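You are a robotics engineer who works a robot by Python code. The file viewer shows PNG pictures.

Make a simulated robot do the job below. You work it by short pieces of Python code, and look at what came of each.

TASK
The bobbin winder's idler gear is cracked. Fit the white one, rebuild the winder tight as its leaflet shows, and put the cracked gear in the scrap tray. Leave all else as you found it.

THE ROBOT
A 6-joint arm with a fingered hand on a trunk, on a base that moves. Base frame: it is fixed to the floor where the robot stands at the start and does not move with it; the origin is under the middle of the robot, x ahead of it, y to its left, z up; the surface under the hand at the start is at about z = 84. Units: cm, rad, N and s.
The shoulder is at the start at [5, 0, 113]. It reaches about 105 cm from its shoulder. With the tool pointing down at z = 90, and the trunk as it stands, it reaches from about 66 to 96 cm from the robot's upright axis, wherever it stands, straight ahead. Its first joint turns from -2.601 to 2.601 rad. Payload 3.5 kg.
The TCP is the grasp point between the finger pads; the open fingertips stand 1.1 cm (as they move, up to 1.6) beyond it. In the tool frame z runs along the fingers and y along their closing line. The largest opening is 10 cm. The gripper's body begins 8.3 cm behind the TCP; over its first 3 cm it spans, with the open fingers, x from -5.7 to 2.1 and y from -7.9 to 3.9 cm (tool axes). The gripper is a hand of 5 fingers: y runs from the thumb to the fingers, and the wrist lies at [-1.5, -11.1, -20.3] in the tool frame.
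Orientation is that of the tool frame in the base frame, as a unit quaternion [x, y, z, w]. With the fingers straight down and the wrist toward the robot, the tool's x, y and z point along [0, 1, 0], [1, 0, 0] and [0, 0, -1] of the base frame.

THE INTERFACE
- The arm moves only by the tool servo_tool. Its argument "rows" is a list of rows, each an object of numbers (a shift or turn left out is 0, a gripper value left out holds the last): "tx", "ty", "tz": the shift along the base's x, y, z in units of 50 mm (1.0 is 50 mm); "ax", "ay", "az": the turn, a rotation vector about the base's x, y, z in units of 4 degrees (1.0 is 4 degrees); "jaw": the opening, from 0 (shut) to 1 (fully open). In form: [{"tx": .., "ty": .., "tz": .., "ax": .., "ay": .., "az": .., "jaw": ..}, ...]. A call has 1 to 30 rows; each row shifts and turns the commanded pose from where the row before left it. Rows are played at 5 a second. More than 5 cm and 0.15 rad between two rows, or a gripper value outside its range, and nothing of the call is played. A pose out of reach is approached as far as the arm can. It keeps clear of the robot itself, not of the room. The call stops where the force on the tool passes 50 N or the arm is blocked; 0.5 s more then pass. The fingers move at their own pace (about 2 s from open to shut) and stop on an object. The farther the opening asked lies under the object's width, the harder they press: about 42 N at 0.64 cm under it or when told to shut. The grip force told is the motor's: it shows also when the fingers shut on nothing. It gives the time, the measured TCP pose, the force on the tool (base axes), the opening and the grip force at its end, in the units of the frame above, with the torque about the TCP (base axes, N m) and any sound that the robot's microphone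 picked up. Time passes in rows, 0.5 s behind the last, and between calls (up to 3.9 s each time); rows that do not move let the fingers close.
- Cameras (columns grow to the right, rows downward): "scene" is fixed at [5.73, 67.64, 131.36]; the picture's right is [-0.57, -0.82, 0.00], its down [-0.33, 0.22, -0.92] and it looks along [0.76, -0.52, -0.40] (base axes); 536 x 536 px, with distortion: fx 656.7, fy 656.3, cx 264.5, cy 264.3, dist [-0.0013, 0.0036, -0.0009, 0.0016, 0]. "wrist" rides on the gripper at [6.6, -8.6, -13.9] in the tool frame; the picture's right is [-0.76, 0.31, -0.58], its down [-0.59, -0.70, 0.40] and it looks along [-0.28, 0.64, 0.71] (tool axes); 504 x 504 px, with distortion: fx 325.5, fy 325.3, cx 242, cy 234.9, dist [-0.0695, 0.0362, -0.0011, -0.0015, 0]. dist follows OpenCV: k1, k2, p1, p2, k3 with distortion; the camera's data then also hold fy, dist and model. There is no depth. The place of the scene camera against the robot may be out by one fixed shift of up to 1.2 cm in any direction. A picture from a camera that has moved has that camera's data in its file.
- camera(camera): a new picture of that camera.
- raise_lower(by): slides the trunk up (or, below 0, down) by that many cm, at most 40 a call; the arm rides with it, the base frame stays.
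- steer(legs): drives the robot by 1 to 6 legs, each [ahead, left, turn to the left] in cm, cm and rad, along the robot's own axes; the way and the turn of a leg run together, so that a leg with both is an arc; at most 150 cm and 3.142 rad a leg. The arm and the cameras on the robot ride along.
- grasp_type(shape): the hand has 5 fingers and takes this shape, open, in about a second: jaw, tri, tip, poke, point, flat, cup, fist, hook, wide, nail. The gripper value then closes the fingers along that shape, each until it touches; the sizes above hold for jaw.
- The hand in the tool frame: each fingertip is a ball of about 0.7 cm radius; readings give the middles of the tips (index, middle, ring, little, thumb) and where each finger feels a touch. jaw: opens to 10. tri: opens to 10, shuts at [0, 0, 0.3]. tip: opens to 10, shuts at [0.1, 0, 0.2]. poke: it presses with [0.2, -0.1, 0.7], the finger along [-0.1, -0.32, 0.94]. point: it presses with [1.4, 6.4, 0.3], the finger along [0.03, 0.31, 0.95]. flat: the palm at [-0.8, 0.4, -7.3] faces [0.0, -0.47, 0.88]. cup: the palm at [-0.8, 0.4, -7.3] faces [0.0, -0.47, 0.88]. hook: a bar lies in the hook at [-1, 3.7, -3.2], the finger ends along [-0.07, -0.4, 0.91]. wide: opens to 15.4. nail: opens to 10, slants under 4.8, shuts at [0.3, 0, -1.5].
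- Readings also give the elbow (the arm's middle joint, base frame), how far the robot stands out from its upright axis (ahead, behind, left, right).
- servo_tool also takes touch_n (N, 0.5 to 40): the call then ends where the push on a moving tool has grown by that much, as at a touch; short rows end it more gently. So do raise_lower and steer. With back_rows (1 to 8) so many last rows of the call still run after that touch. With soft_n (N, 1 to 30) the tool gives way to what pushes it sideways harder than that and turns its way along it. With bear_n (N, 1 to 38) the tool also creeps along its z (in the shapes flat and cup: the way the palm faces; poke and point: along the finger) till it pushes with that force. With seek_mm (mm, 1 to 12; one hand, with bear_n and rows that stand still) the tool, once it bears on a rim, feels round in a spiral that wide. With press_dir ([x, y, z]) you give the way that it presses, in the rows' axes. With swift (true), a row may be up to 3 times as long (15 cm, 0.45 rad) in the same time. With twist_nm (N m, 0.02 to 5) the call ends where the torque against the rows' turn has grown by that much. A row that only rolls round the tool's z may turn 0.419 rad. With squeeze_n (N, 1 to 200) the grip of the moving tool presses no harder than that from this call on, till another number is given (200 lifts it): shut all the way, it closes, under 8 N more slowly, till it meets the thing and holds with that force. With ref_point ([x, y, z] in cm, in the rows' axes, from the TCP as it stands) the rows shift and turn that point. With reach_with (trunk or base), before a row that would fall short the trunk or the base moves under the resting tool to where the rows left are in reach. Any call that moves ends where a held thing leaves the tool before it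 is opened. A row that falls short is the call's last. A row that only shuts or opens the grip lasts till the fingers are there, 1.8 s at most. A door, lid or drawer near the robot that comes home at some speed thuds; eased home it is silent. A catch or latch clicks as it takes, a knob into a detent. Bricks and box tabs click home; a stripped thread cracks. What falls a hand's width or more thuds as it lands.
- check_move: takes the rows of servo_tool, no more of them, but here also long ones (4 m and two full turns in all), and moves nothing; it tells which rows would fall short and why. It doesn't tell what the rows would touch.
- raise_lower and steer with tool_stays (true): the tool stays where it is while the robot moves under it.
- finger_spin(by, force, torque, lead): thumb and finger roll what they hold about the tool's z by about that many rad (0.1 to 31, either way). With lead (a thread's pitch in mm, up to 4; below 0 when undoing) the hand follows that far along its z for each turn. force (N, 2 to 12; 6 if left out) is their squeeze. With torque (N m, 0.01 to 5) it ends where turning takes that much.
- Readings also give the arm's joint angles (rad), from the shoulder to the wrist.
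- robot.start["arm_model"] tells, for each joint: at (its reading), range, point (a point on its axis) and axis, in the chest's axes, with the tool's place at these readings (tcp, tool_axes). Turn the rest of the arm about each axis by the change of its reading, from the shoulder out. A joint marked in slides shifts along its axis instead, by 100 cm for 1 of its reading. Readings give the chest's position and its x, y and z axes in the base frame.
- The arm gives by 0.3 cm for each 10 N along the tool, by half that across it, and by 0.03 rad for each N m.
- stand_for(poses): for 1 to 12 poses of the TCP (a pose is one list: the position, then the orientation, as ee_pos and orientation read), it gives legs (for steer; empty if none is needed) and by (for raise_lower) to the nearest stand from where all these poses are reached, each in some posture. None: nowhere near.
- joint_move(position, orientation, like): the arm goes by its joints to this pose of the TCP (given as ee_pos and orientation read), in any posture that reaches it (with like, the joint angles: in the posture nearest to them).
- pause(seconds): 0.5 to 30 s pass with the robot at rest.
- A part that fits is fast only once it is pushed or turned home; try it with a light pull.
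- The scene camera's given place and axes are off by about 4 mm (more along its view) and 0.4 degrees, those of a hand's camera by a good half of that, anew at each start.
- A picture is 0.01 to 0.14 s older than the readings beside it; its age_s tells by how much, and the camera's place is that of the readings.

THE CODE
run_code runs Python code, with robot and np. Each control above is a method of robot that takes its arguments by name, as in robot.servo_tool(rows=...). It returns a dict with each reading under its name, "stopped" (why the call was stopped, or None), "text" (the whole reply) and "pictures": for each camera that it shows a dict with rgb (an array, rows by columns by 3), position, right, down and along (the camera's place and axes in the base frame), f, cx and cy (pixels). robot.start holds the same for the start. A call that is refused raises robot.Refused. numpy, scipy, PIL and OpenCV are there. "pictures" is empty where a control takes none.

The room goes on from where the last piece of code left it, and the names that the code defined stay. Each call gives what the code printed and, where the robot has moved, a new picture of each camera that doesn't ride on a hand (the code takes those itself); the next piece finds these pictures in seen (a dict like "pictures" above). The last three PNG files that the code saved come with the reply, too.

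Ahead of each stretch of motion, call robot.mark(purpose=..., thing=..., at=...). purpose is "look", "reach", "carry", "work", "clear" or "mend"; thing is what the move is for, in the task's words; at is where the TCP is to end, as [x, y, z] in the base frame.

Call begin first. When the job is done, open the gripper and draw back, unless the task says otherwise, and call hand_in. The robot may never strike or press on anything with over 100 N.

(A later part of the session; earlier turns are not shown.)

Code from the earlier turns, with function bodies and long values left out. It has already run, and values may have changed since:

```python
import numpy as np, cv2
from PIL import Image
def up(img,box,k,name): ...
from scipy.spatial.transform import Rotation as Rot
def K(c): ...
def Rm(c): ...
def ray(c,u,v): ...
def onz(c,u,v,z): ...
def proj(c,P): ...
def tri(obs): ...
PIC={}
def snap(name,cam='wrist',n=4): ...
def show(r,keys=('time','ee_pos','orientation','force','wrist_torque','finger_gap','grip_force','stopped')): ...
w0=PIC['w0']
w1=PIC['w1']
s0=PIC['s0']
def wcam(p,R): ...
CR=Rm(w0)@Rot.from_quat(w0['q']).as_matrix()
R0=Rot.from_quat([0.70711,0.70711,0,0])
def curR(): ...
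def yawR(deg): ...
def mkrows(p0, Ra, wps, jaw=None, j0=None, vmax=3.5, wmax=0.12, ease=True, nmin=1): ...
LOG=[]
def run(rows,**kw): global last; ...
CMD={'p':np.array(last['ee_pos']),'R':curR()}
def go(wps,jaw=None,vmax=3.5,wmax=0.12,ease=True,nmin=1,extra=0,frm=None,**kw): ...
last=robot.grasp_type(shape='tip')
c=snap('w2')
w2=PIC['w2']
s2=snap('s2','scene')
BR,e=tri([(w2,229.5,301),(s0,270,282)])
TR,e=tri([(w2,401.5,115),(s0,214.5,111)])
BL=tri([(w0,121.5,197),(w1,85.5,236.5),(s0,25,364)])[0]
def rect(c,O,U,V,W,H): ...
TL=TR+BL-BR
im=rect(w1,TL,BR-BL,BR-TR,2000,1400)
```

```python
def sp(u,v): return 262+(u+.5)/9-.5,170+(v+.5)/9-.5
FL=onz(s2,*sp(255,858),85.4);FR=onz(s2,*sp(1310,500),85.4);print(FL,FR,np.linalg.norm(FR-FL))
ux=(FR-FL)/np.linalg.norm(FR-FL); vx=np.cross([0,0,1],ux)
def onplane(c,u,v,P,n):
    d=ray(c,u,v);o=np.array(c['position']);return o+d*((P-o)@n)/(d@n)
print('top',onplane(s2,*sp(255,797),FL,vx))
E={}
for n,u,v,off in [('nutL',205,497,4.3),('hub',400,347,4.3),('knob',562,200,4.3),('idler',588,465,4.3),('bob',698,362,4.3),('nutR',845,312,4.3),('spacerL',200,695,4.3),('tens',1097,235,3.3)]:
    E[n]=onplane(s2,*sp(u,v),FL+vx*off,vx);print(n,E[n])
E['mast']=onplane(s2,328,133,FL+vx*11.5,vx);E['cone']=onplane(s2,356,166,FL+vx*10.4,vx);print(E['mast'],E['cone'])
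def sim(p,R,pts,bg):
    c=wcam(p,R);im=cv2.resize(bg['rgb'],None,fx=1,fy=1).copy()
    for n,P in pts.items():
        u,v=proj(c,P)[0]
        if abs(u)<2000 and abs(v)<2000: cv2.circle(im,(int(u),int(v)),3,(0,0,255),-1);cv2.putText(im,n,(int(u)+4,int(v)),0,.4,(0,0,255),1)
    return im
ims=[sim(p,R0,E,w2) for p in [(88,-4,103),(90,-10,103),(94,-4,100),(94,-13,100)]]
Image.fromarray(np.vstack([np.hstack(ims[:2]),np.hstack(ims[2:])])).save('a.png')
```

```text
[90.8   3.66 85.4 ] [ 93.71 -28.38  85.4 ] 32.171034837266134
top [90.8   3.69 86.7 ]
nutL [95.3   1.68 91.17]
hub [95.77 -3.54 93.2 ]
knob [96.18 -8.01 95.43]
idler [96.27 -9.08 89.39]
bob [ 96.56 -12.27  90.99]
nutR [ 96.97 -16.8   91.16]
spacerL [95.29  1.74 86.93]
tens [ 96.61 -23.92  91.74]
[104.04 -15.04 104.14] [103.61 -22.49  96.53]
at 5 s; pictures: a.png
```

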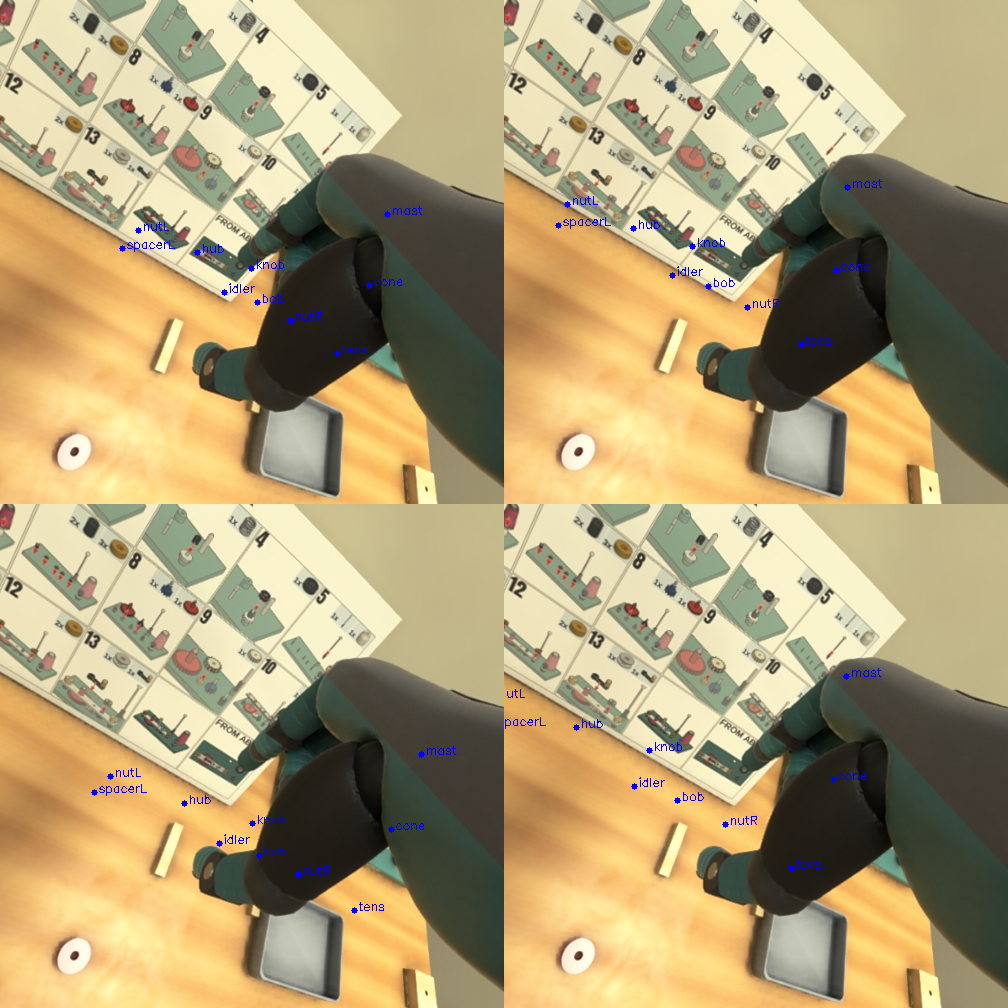

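```python
robot.mark(purpose='reach',thing='crank of the bobbin winder',at=[88,-8,103])
go([((88,-8,103),yawR(5))],jaw=0.4); print(last['text'])
c=snap('w3'); up(c['rgb'],(0,0,504,504),2,'w.png'); up(c['rgb'],(30,150,290,350),5,'w2.png')
s3=snap('s3','scene')
```

```text
{'time': 8.3, 'ee_pos': [88.46, -8.13, 102.9], 'orientation': [0.676, 0.737, -0.001, -0.001], 'force': [-0.7, -0.5, -0.4], 'wrist_torque': [-0.01, 0.0, -0.02], 'finger_gap': 3.6, 'grip_force': 0.0, 'stopped': None}
time: 8.3
ee_pos: [88.46, -8.13, 102.9]
orientation: [0.676, 0.737, -0.001, -0.001]
force: [-0.7, -0.5, -0.4]
wrist_torque: [-0.01, 0.0, -0.02]
finger_gap: 3.6
grip_force: 0.0
shape: tip
fingertips: [[-0.02, 2.81, 0.43], [-0.92, -1.2, -3.17], [-2.34, -1.73, -3.99], [-3.3, -1.62, -4.94], [-0.03, -2.79, 0.27]]
joint angles: [0.166, 1.728, 0.0, 0.175, 0.169, -1.105, -0.279]
elbow: [67.89, -8.92, 121.75]
joints allow a turn about the tool's z of: [2.094, -0.873]
trunk travel left (down, up): [-62.5, 8.5]
robot x, y, heading: [8.87, 0.08, -0.0]
stands out: [84.0, 31.6, 31.0, 31.0]
chest position: [8.73, 0.1, 112.97]
chest axes: [[1.0, -0.0001, 0.0004], [0.0001, 1.0, -0.0004], [-0.0004, 0.0004, 1.0]]
at 8 s; pictures: scene, w.png, w2.png
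```

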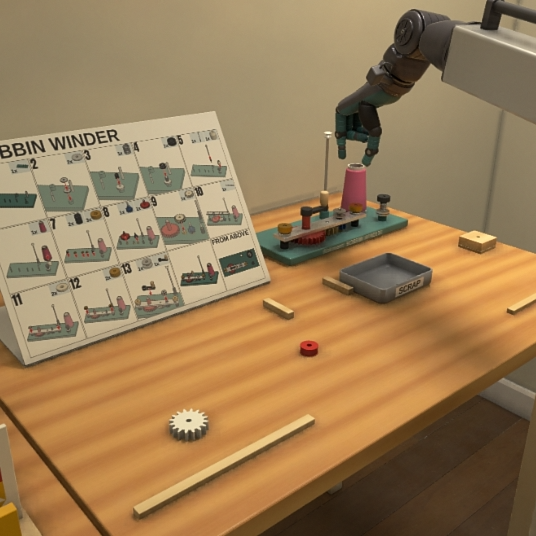

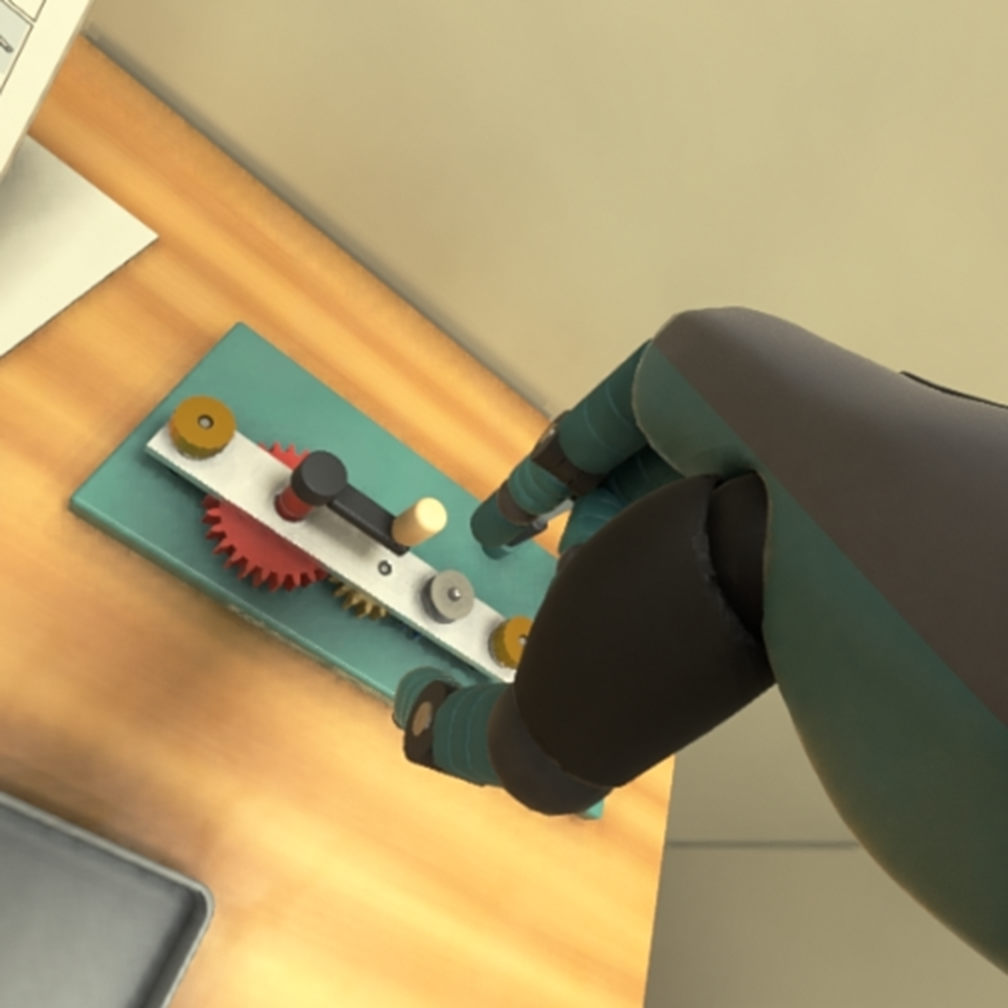

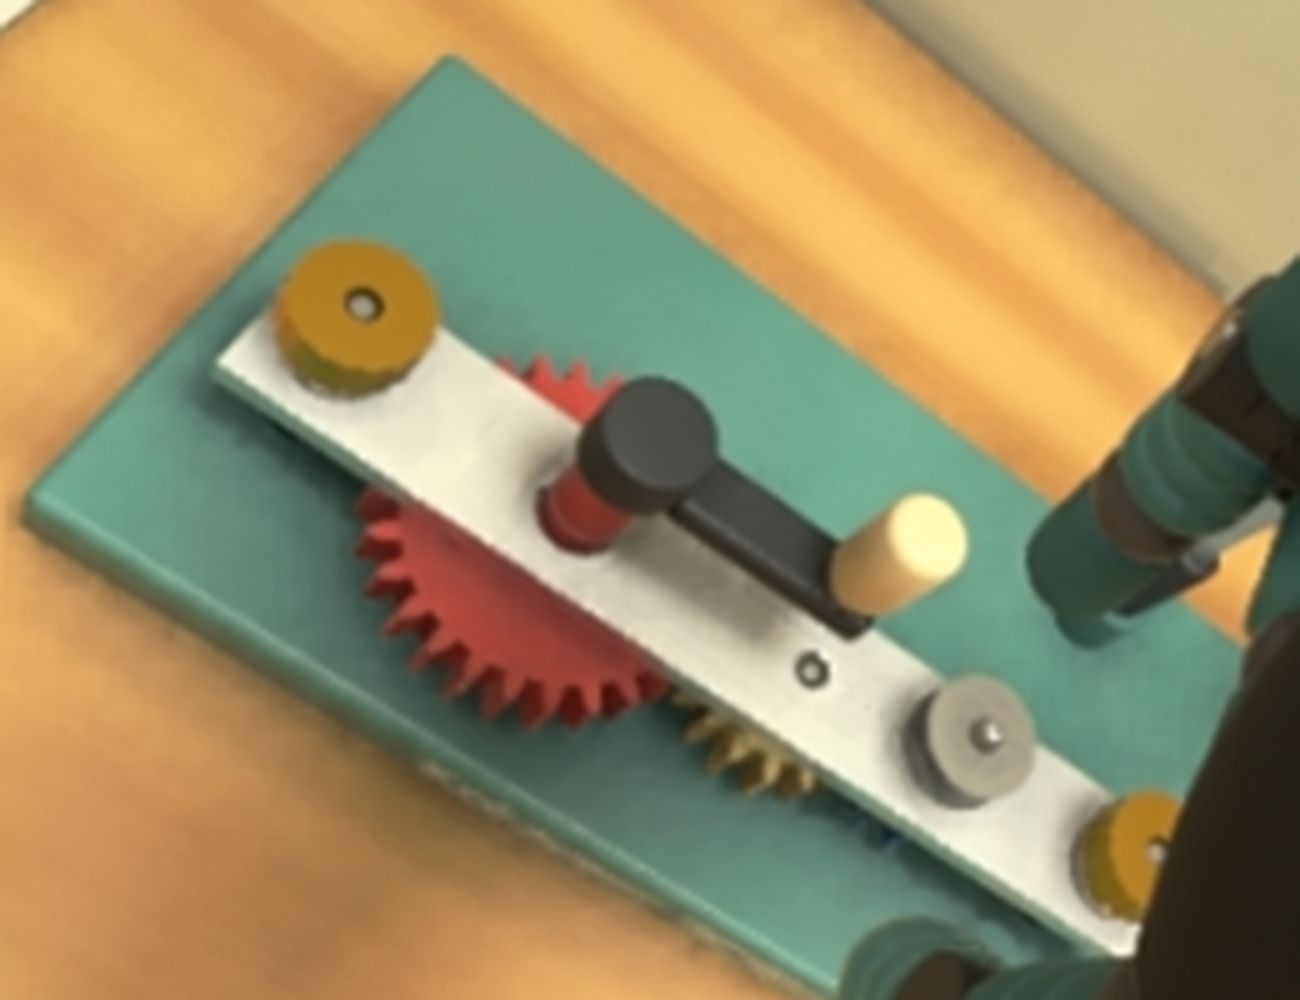

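```python
w3=PIC['w3']
def px(box,k): return lambda u,v:(box[0]+(u+.5)/k-.5,box[1]+(v+.5)/k-.5)
f=px((30,150),5)
for n,a,b in [('nutL',(361,303),(205,497)),('hub',(659,432),(400,347)),('knob',(927,535),(562,200)),('idler',(812,668),(588,465)),('bob',(980,730),(698,362)),('nutR',(1160,850),(845,312)),('FLtop',(30,495),(255,797))]:
    print(n,tri([(w3,*f(*a)),(s2,*sp(*b))]))
def grid(c,box,k,name=None,pts=None,step=10,gam=1):
    x0,y0,x1,y1=[int(b) for b in box]; x0=max(x0,0);y0=max(y0,0); H,W=c['rgb'].shape[:2]; x1=min(x1,W);y1=min(y1,H)
    a=c['rgb'][y0:y1,x0:x1]
    if gam!=1: a=(255*(a/255.)**gam).astype(np.uint8)
    im=np.array(Image.fromarray(a).resize(((x1-x0)*k,(y1-y0)*k),Image.BICUBIC))
    T=lambda u,v:(int(round(((u-x0+.5)*k-.5)*16)),int(round(((v-y0+.5)*k-.5)*16)))
    for x in range((x0//step+1)*step,x1,step):
        X=int((x-x0+.5)*k);cv2.line(im,(X,0),(X,8),(0,0,255),1);cv2.putText(im,str(x),(X-12,20),0,.4,(0,0,255),1)
    for y in range((y0//step+1)*step,y1,step):
        Y=int((y-y0+.5)*k);cv2.line(im,(0,Y),(8,Y),(0,0,255),1);cv2.putText(im,str(y),(10,Y+4),0,.4,(0,0,255),1)
    for it in (pts or []):
        uv=np.atleast_2d(it[0]);col=it[1] if len(it)>1 else (255,0,255)
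        if len(uv)==1: cv2.circle(im,T(*uv[0]),2*16,col,-1,cv2.LINE_AA,4)
        else:
            for u,v in uv: cv2.circle(im,T(u,v),14,col,-1,cv2.LINE_AA,4)
    if name: Image.fromarray(im).save(name)
    return im
def circ(P,r,n=48,R=None):
    t=np.linspace(0,2*np.pi,n,endpoint=False);d=np.c_[r*np.cos(t),r*np.sin(t),0*t]
    if R is not None:d=R.apply(d)
    return np.array(P)+d
def sph(c,P,r):
    d=np.array(P)-c['position'];d/=np.linalg.norm(d);a=np.cross(d,[0,0.3,1]);a/=np.linalg.norm(a);b=np.cross(d,a)
    t=np.linspace(0,2*np.pi,40,endpoint=False);return proj(c,P+r*(np.outer(np.cos(t),a)+np.outer(np.sin(t),b)))
TC=wcam([0,0,0],Rot.identity())
ims=[]
for c in (PIC['w1'],w2,w3):
    ims.append(grid(c,(160,195,310,445),4,pts=[(sph(TC,np.array(t),.7),) for t in c['tips']],gam=.7,step=20))
Image.fromarray(np.hstack(ims)).save('a.png')
for c in (w0,w1,w2,w3): print(Rot.from_quat(c['q']).inv().apply(c['position']-c['tcp']), (Rm(c)@Rot.from_quat(c['q']).as_matrix()).ravel().round(4).tolist())
```

```text
nutL (array([94.68,  1.79, 91.2 ]), [[0.2, -3.7], [1.5, 0.9]])
hub (array([95.18, -3.42, 93.24]), [[0.1, -3.5], [1.5, 0.7]])
knob (array([95.48, -7.79, 95.52]), [[-0.1, -3.5], [1.5, 0.6]])
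idler (array([95.57, -8.81, 89.57]), [[-0.2, -2.6], [1.3, 0.4]])
bob (array([ 95.83, -11.92,  91.21]), [[-0.3, -2.3], [1.1, 0.3]])
nutR (array([ 96.19, -16.44,  91.41]), [[-0.7, -2.6], [1.4, 0.1]])
FLtop (array([90.18,  3.83, 86.83]), [[0.1, -3.3], [1.5, 0.7]])
[  6.7   -8.73 -14.04] [-0.7581, 0.3068, -0.5755, -0.5879, -0.7034, 0.3995, -0.2822, 0.6412, 0.7136]
[  6.59  -8.48 -13.93] [-0.7572, 0.3053, -0.5774, -0.5879, -0.7038, 0.3988, -0.2846, 0.6414, 0.7124]
[  6.71  -8.78 -13.98] [-0.7566, 0.3075, -0.5771, -0.5895, -0.7026, 0.3985, -0.2829, 0.6417, 0.7129]
[  6.62  -8.71 -14.03] [-0.757, 0.3073, -0.5766, -0.5891, -0.7027, 0.399, -0.2826, 0.6417, 0.713]
at 8 s; pictures: a.png
```

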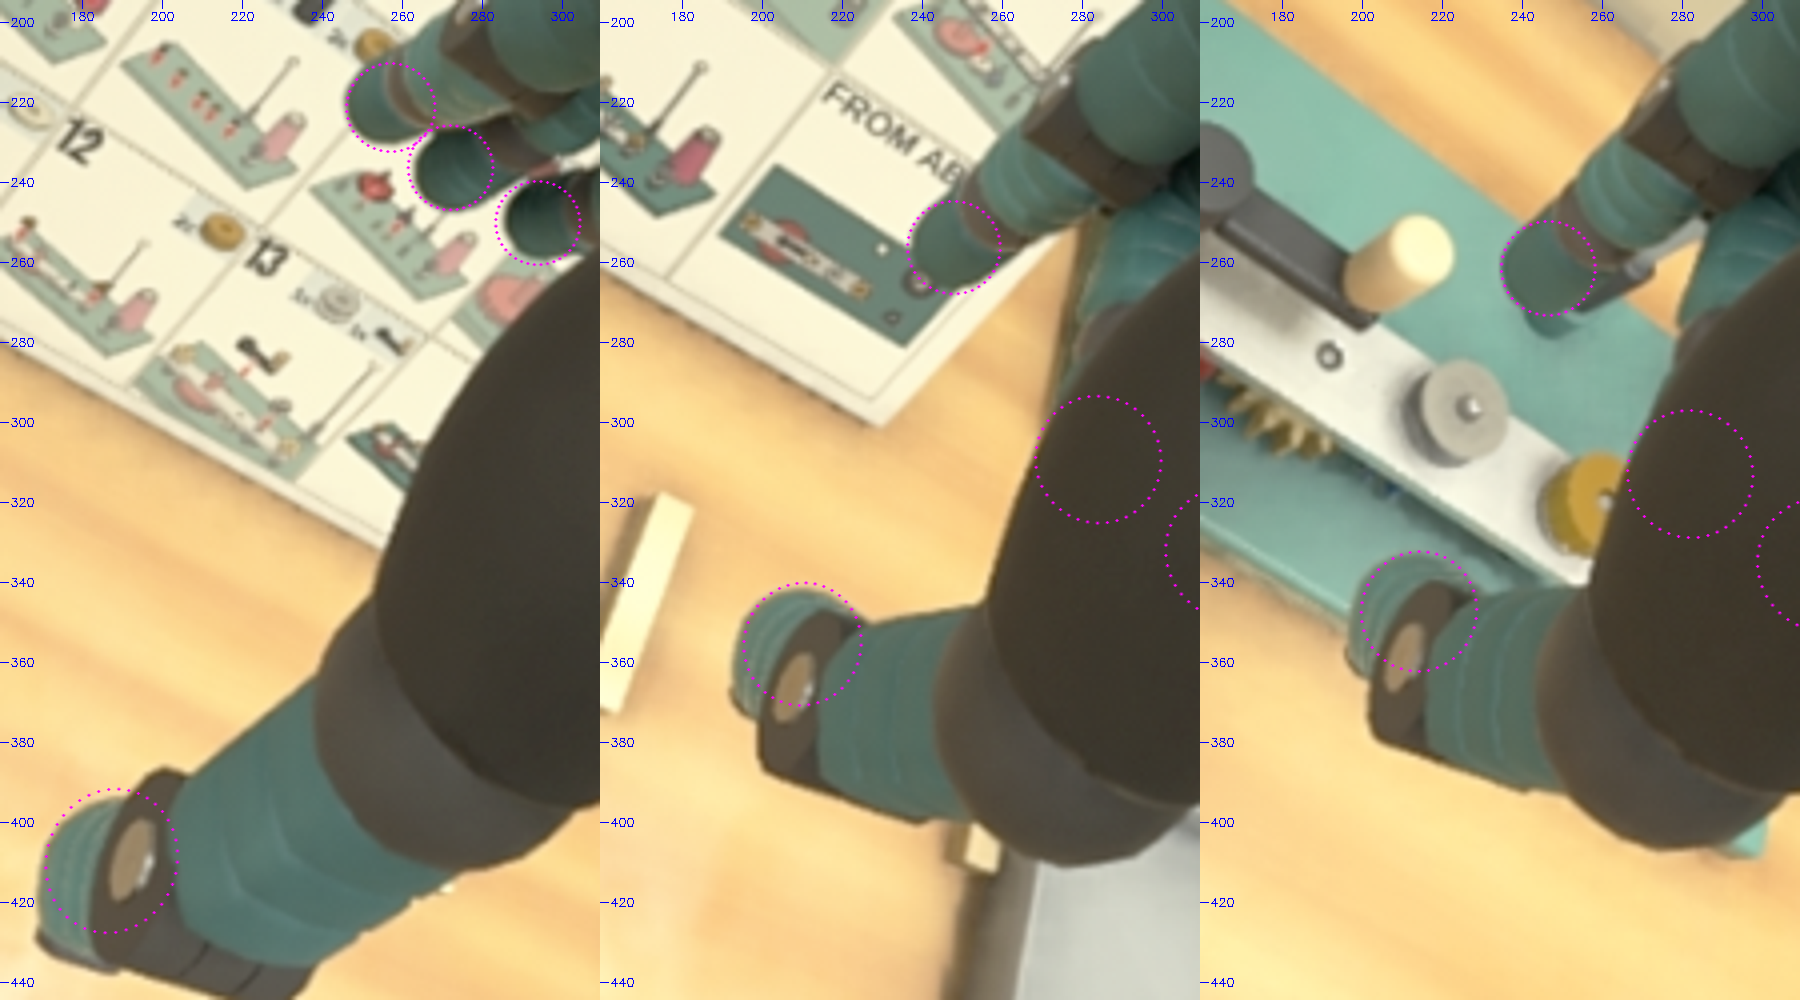

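```python
from scipy.optimize import least_squares
from scipy.ndimage import map_coordinates, gaussian_filter
OFF=np.array([6.64,-8.65,-13.96])
CR=np.mean([Rm(c)@Rot.from_quat(c['q']).as_matrix() for c in (w0,w1,w2,w3)],0);U_,_,V_=np.linalg.svd(CR);CR=U_@V_
def camR(c): return Rot.from_matrix(Rm(c).T@CR)      # tool rotation from the camera's axes
def camT(c): return np.array(c['position'])-camR(c).apply(OFF)
def edges(c,uv,nrm,rng=2.0,sig=0.6):
    im=c['rgb'].astype(float); s_=np.arange(-rng-.5,rng+.501,.1)
    X=uv[:,0,None]+nrm[:,0,None]*s_;Y=uv[:,1,None]+nrm[:,1,None]*s_
    pr=np.stack([map_coordinates(gaussian_filter(im[...,k],sig),[Y,X],order=3,mode='nearest') for k in range(3)],-1)
    g=np.linalg.norm(np.gradient(pr,axis=1),axis=2)*10; g2=g[:,5:-5]; i=g2.argmax(1)
    ok=(i>0)&(i<g2.shape[1]-1)
    return s_[5:-5][i],g2.max(1)*ok
def fitc(c,P,r,arc=(0,360),fixr=False,rng=2.0,gmin=6,R=None,it=3,n=60):
    # circle in a level plane; arc in image degrees (0 right, 90 down); returns centre at same z, radius, edge points
    P=np.array(P,float);arcs=[arc] if np.ndim(arc)==1 else arc
    for _ in range(it):
        uv=proj(c,circ(P,r,n,R));ce=proj(c,P)[0];t=np.roll(uv,-1,0)-np.roll(uv,1,0);nr=np.c_[t[:,1],-t[:,0]];nr/=np.linalg.norm(nr,axis=1)[:,None]
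        ang=np.degrees(np.arctan2(*(uv-ce).T[::-1]));m=np.zeros(n,bool)
        for a0,a1 in arcs: m|=((ang-a0)%360)<=(a1-a0)
        d,g=edges(c,uv,nr,rng);m&=g>gmin;Ed=uv+nr*d[:,None]
        def res(x):
            u2=proj(c,circ([x[0],x[1],P[2]],r if fixr else x[2],n,R));return np.r_[((u2-Ed)*nr).sum(1)[m],(x[2]-r)*1e-2]
        o=least_squares(res,[P[0],P[1],r],loss='soft_l1',f_scale=.2);P[:2]=o.x[:2];r=r if fixr else o.x[2];rng=max(1.0,rng*.7)
    return dict(P=P,r=r,uv=proj(c,P)[0],E=Ed[m],rms=float(np.sqrt(np.mean(o.fun**2))),n=int(m.sum()))
def showfits(c,fits,name,k=10,h=24,gam=.8):
    ims=[]
    for F in fits:
        u,v=F['uv'];u=int(np.clip(u,h,504-h));v=int(np.clip(v,h,504-h))
        ims.append(grid(c,(u-h,v-h,u+h,v+h),k,pts=[(proj(c,circ(F['P'],F['r'],40)),(255,0,255)),(F['uv'],(0,255,0))],gam=gam))
    while len(ims)%3 and len(ims)>3: ims.append(ims[0]*0)
    Image.fromarray(np.vstack([np.hstack(ims[i:i+3]) for i in range(0,len(ims),3)])).save(name)
hub=onz(w3,*f(659,432),93.2);print(hub,camT(w3),w3['tcp'])
CMD['p']=CMD['p']+[0.4,-0.02,0.03]
robot.mark(purpose='reach',thing='crank of the bobbin winder',at=[hub[0],hub[1],92.9])
go([((hub[0],hub[1],97),yawR(5))],jaw=0.4); print(last['fingertips'],last['joint angles'])
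c=w4=snap('w4'); print(camT(c)); up(c['rgb'],(0,0,504,504),2,'w.png'); grid(c,(40,190,290,390),5,'w2.png')
s4=snap('s4','scene');grid(s4,(250,110,400,260),7,'c.png')
```

```text
[94.92 -3.6  93.2 ] [ 88.4   -8.14 102.97] [ 88.46  -8.13 102.9 ]
{'time': 9.7, 'ee_pos': [94.92, -3.76, 96.95], 'orientation': [0.676, 0.737, -0.001, -0.001], 'force': [-0.5, -0.4, 0.2], 'wrist_torque': [0.01, 0.01, -0.01], 'finger_gap': 3.6, 'grip_force': 0.1, 'stopped': None}
[[0.06, 2.63, 0.38], [-0.92, -1.2, -3.17], [-2.34, -1.73, -3.99], [-3.3, -1.62, -4.94], [-0.03, -2.79, 0.27]] [0.087, 1.632, 0.0, 0.227, 0.124, -0.998, -0.208]
[94.88 -3.57 96.9 ]
at 10 s; pictures: scene, w.png, w2.png, c.png
```

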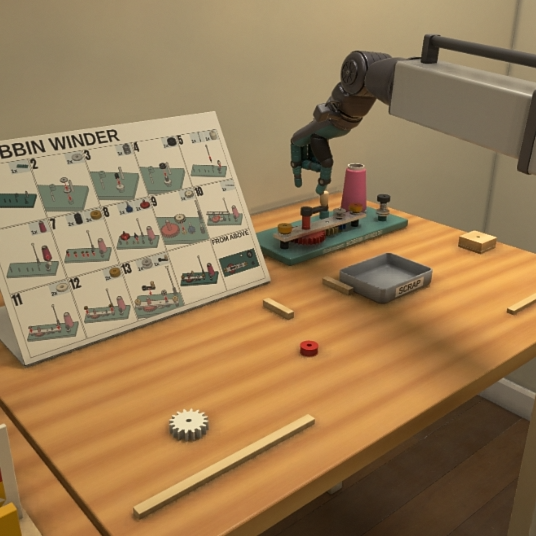

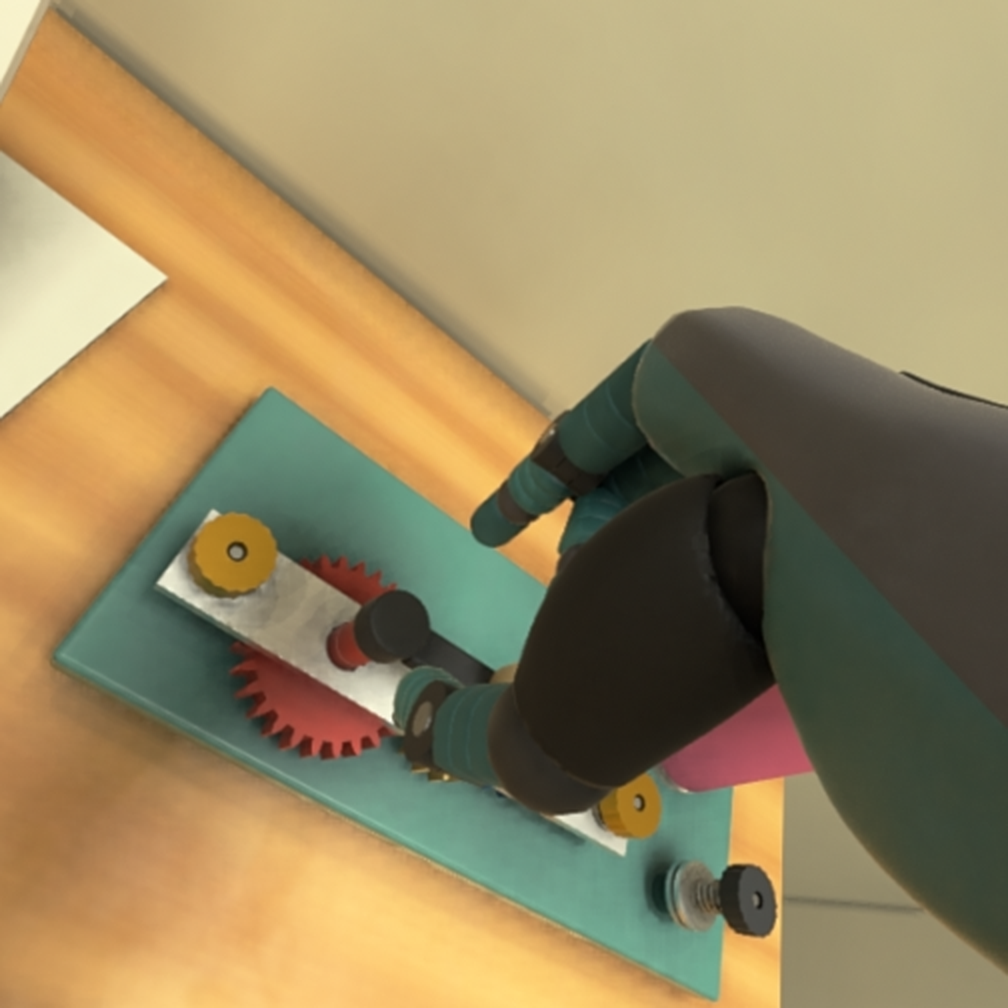

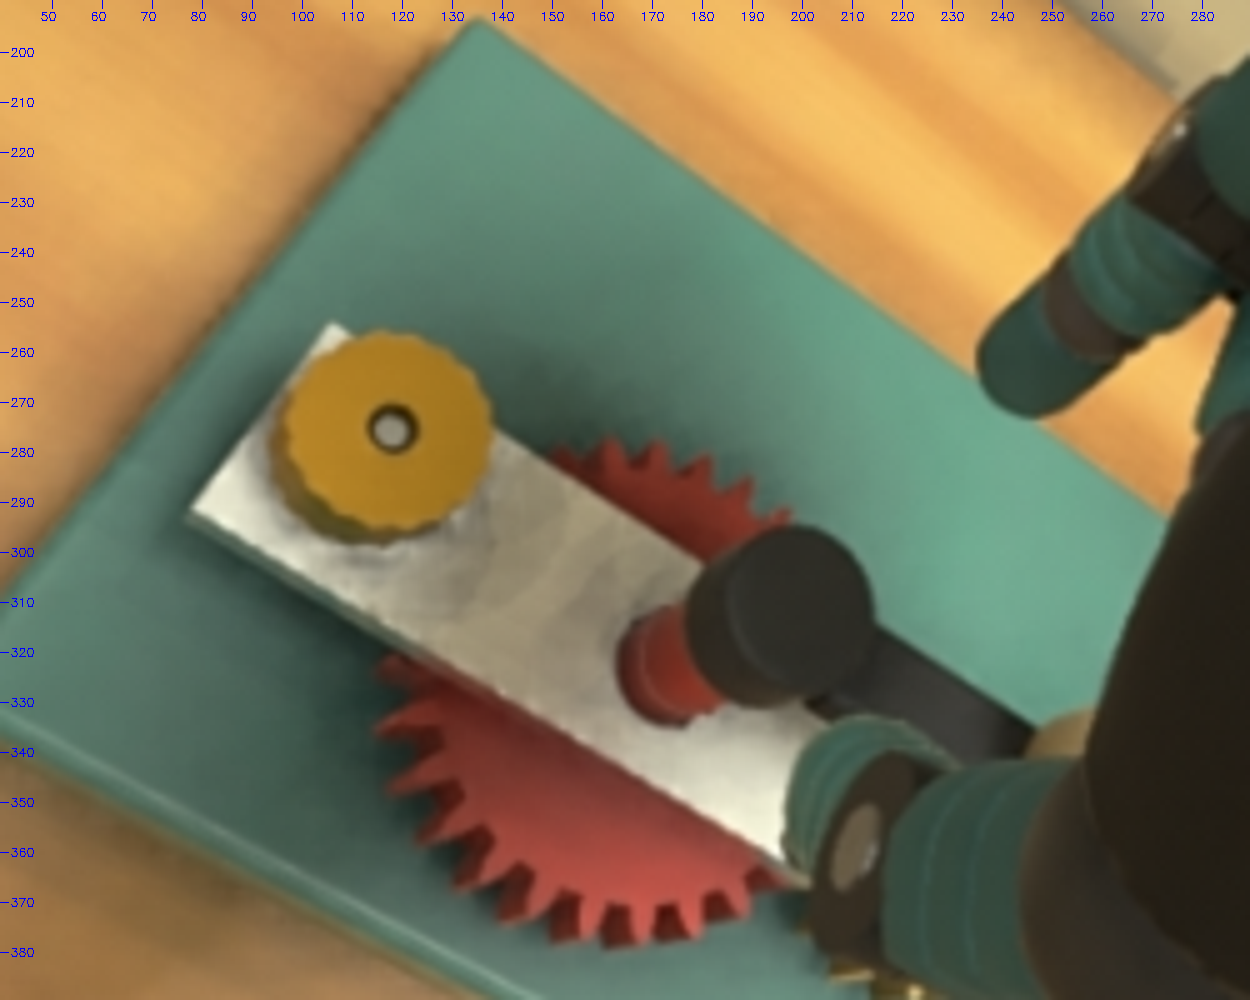

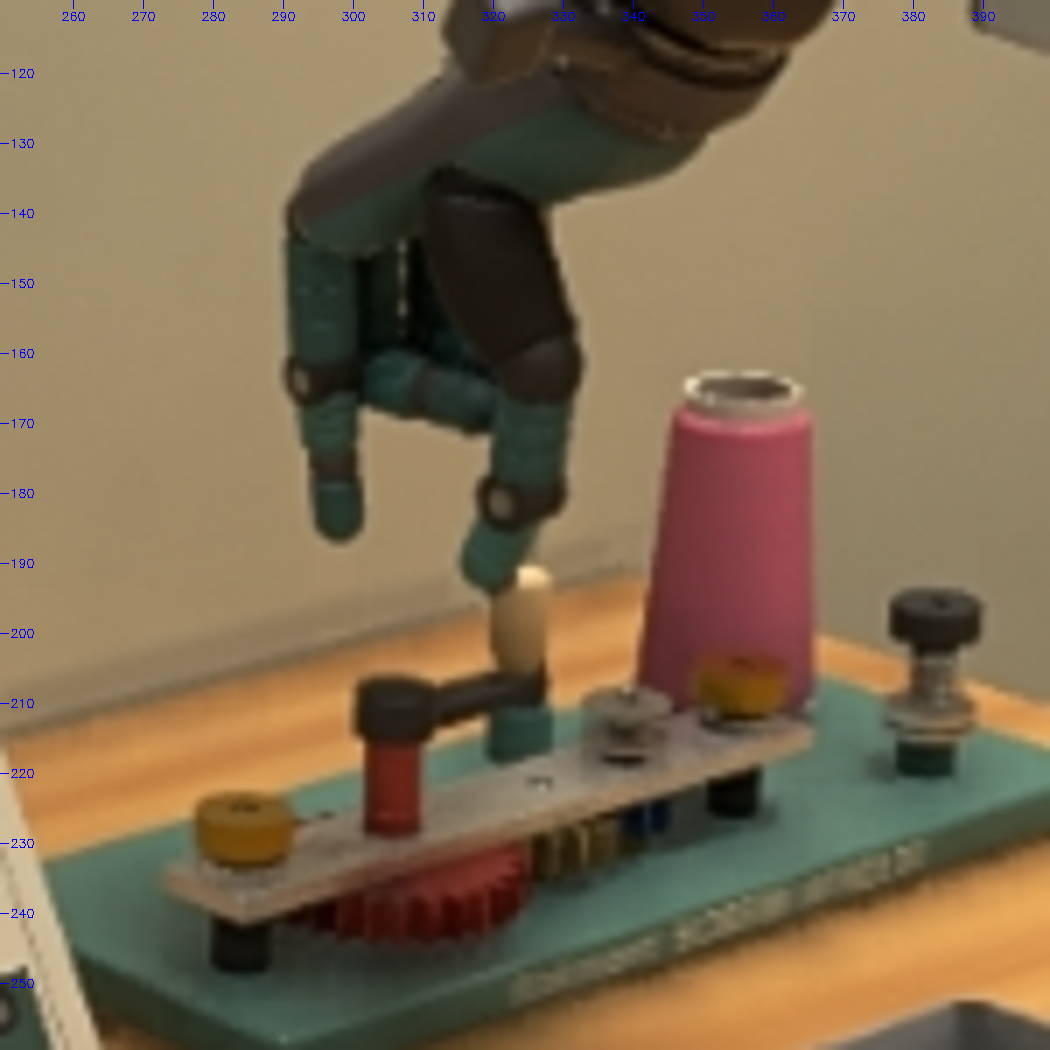

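```python
F3={};F4={}
F3['nutL']=fitc(w3,onz(w3,*f(361,303),91.1),1.2,arc=(190,380))
F3['nutLh']=fitc(w3,onz(w3,*f(363,303),91.1),.29,rng=1)
F3['hub']=fitc(w3,onz(w3,*f(659,432),93.2),.88,arc=(200,400))
F4['nutL']=fitc(w4,onz(w4,118,275.2,91.1),1.2,arc=(190,380))
F4['nutLh']=fitc(w4,onz(w4,118,275.2,91.1),.29,rng=1)
F4['hub']=fitc(w4,onz(w4,200,310,93.2),.88,arc=(220,420))
F4['nutR']=fitc(w4,onz(w4,319.5,401,91.1),1.2,arc=(-60,150))
F3['bob']=fitc(w3,onz(w3,*f(980,733),91.1),1.0)
for k in F3: print(3,k,F3[k]['P'],F3[k]['r'],F3[k]['uv'],F3[k]['rms'])
for k in F4: print(4,k,F4[k]['P'],F4[k]['r'],F4[k]['uv'],F4[k]['rms'])
for k in ('nutL','nutLh','hub'): print(k,tri([(w3,*F3[k]['uv']),(w4,*F4[k]['uv'])]))
showfits(w3,list(F3.values()),'a.png');showfits(w4,list(F4.values()),'b.png')
grid(w4,(260,350,400,504),7,'c.png')
```

```text
3 nutL [94.44  1.53 91.1 ] 1.2696540568406467 [102.34 210.59] 0.17860489677487484
3 nutLh [94.52  1.57 91.1 ] 0.2907467877839104 [102.53 209.79] 0.3642914115279768
3 hub [94.94 -3.63 93.2 ] 1.0548749824253862 [161.77 236.06] 0.2420044783457258
3 bob [ 95.66 -12.22  91.1 ] 1.2412042459924182 [226.23 296.74] 0.21930832606167497
4 nutL [94.52  1.73 91.1 ] 1.247504942699672 [118.37 274.83] 0.20843119240395802
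4 nutLh [94.49  1.72 91.1 ] 0.32477258704257245 [118.16 275.33] 0.09326983665826866
4 hub [94.94 -3.4  93.2 ] 1.0627035603244237 [199.82 311.13] 0.08910228584068226
4 nutR [ 96.2  -16.46  91.1 ] 1.2574891129532106 [319.23 400.86] 0.16120551521479098
nutL (array([94.95,  1.69, 90.19]), [[-0.3, 0.1], [0.5, -0.1]])
nutLh (array([94.74,  1.67, 90.64]), [[-0.7, 0.1], [0.9, -0.2]])
hub (array([95.34, -3.65, 92.51]), [[-0.5, 0.2], [0.7, -0.4]])
at 10 s; pictures: a.png, b.png, c.png
```

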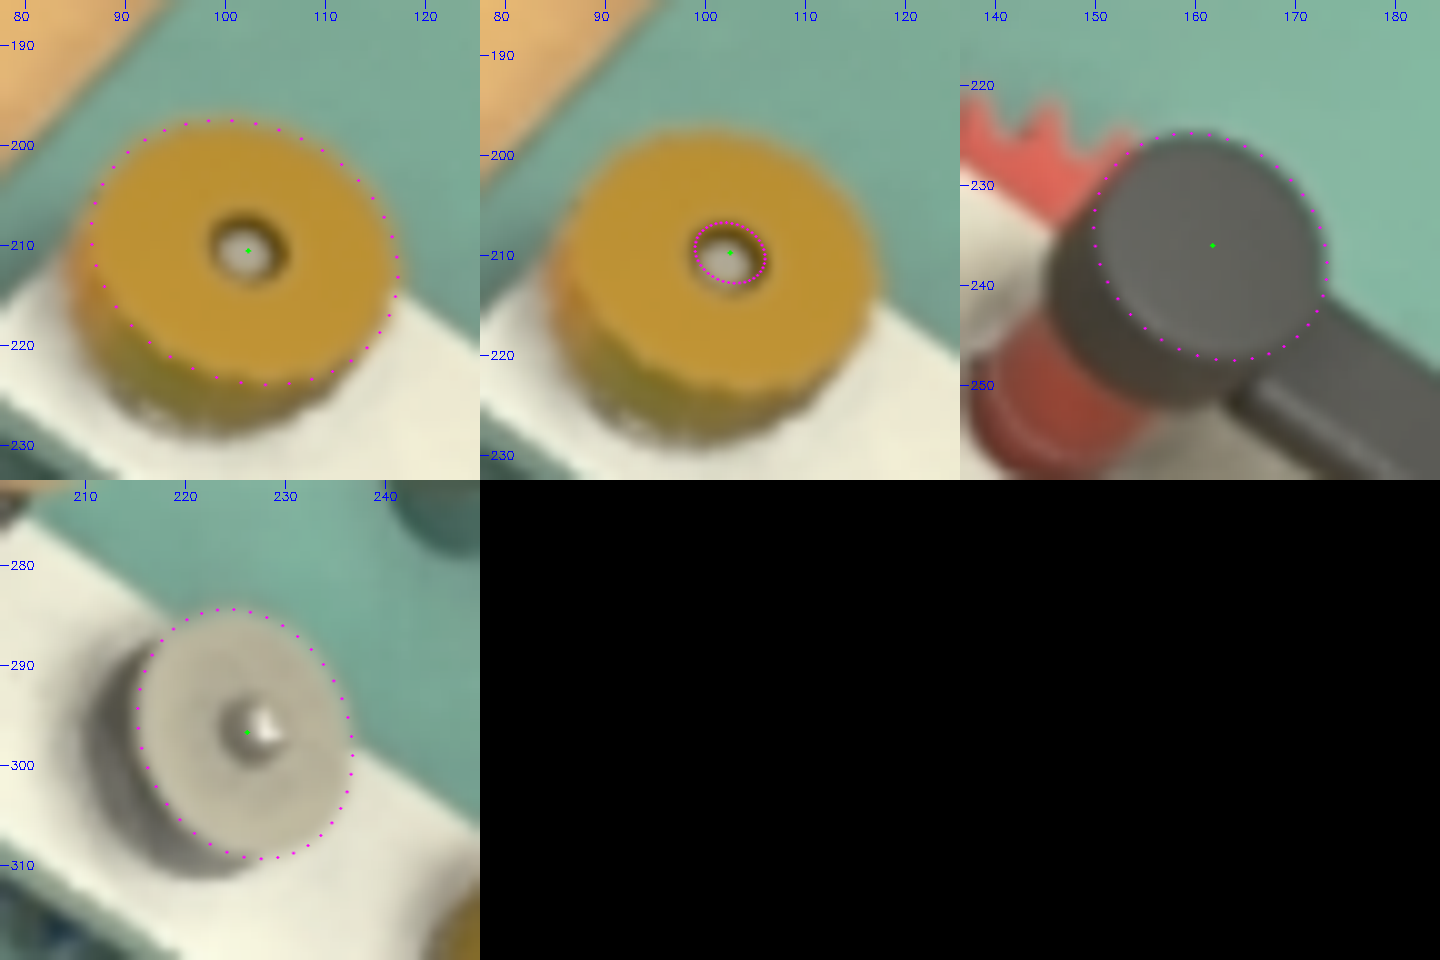

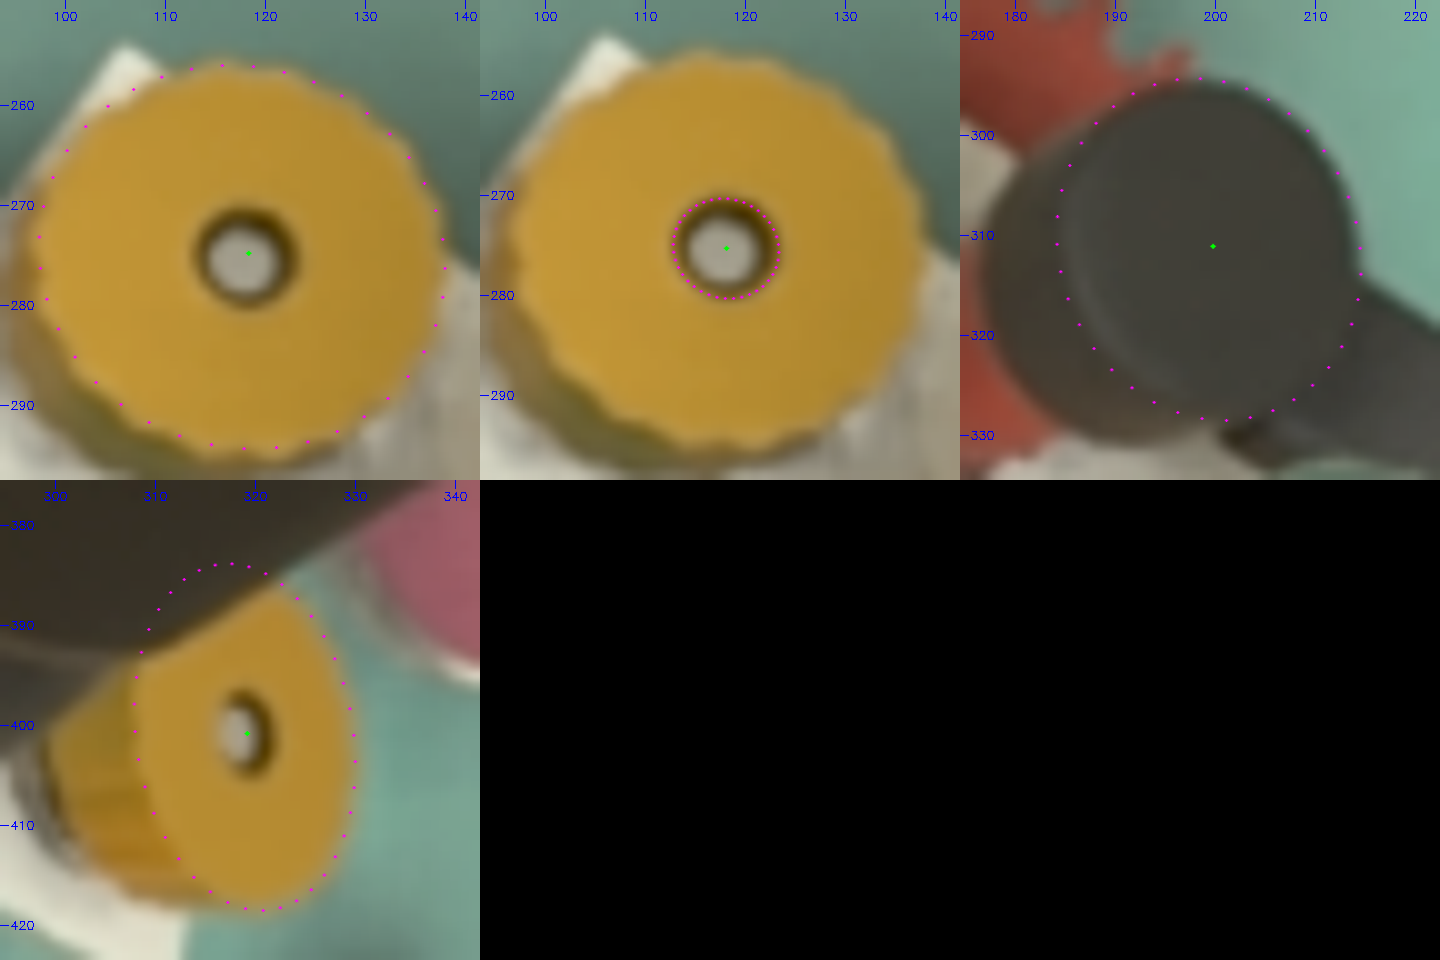

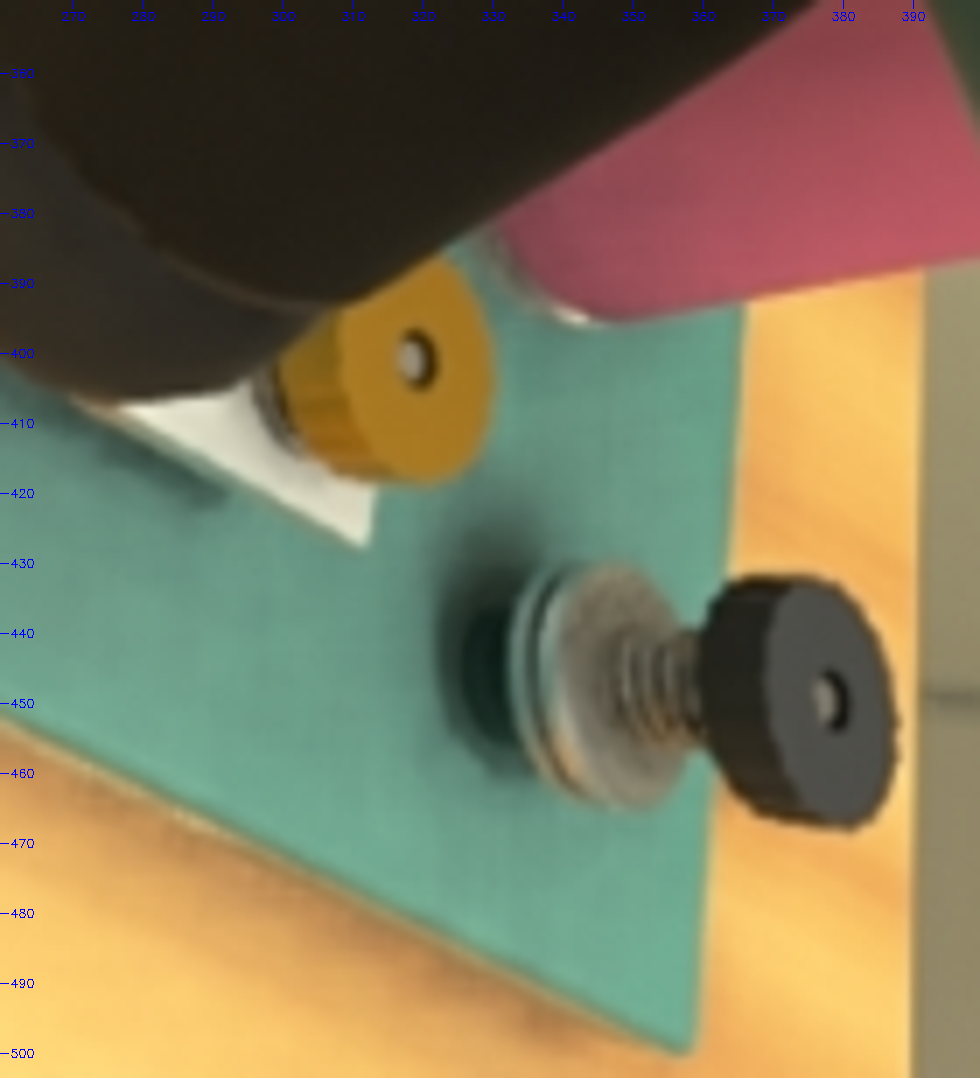

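```python
ims=[]
for s_,w_ in ((PIC['s0'],w0),(s2,w2),(s3,w3),(s4,w4)):
    P=[camT(w_)+camR(w_).apply(w_['tips'][i]) for i in (0,4)]; uv=proj(s_,P);u,v=uv.mean(0).astype(int)
    ims.append(grid(s_,(u-45,v-25,u+45,v+25),10,pts=[(sph(s_,p,.62),) for p in P],gam=.7));print(uv)
Image.fromarray(np.vstack([np.hstack(ims[:2]),np.hstack(ims[2:])])).save('a.png')
ims=[grid(w3,(u-15,v-15,u+15,v+15),12,step=5) for u,v in ((120,161),(35,249),(73,222),(298,406))]+[grid(w4,(u-15,v-15,u+15,v+15),12,step=5) for u,v in ((135,193),(26,329),(78,292),(358,489))]
Image.fromarray(np.vstack([np.hstack(ims[:4]),np.hstack(ims[4:])])).save('b.png')
```

```text
[[124.3  160.98]
 [181.89 190.37]]
[[253.16 186.58]
 [281.04 197.35]]
[[343.06 159.78]
 [366.99 165.1 ]]
[[299.52 188.65]
 [320.58 194.71]]
at 10 s; pictures: a.png, b.png
```

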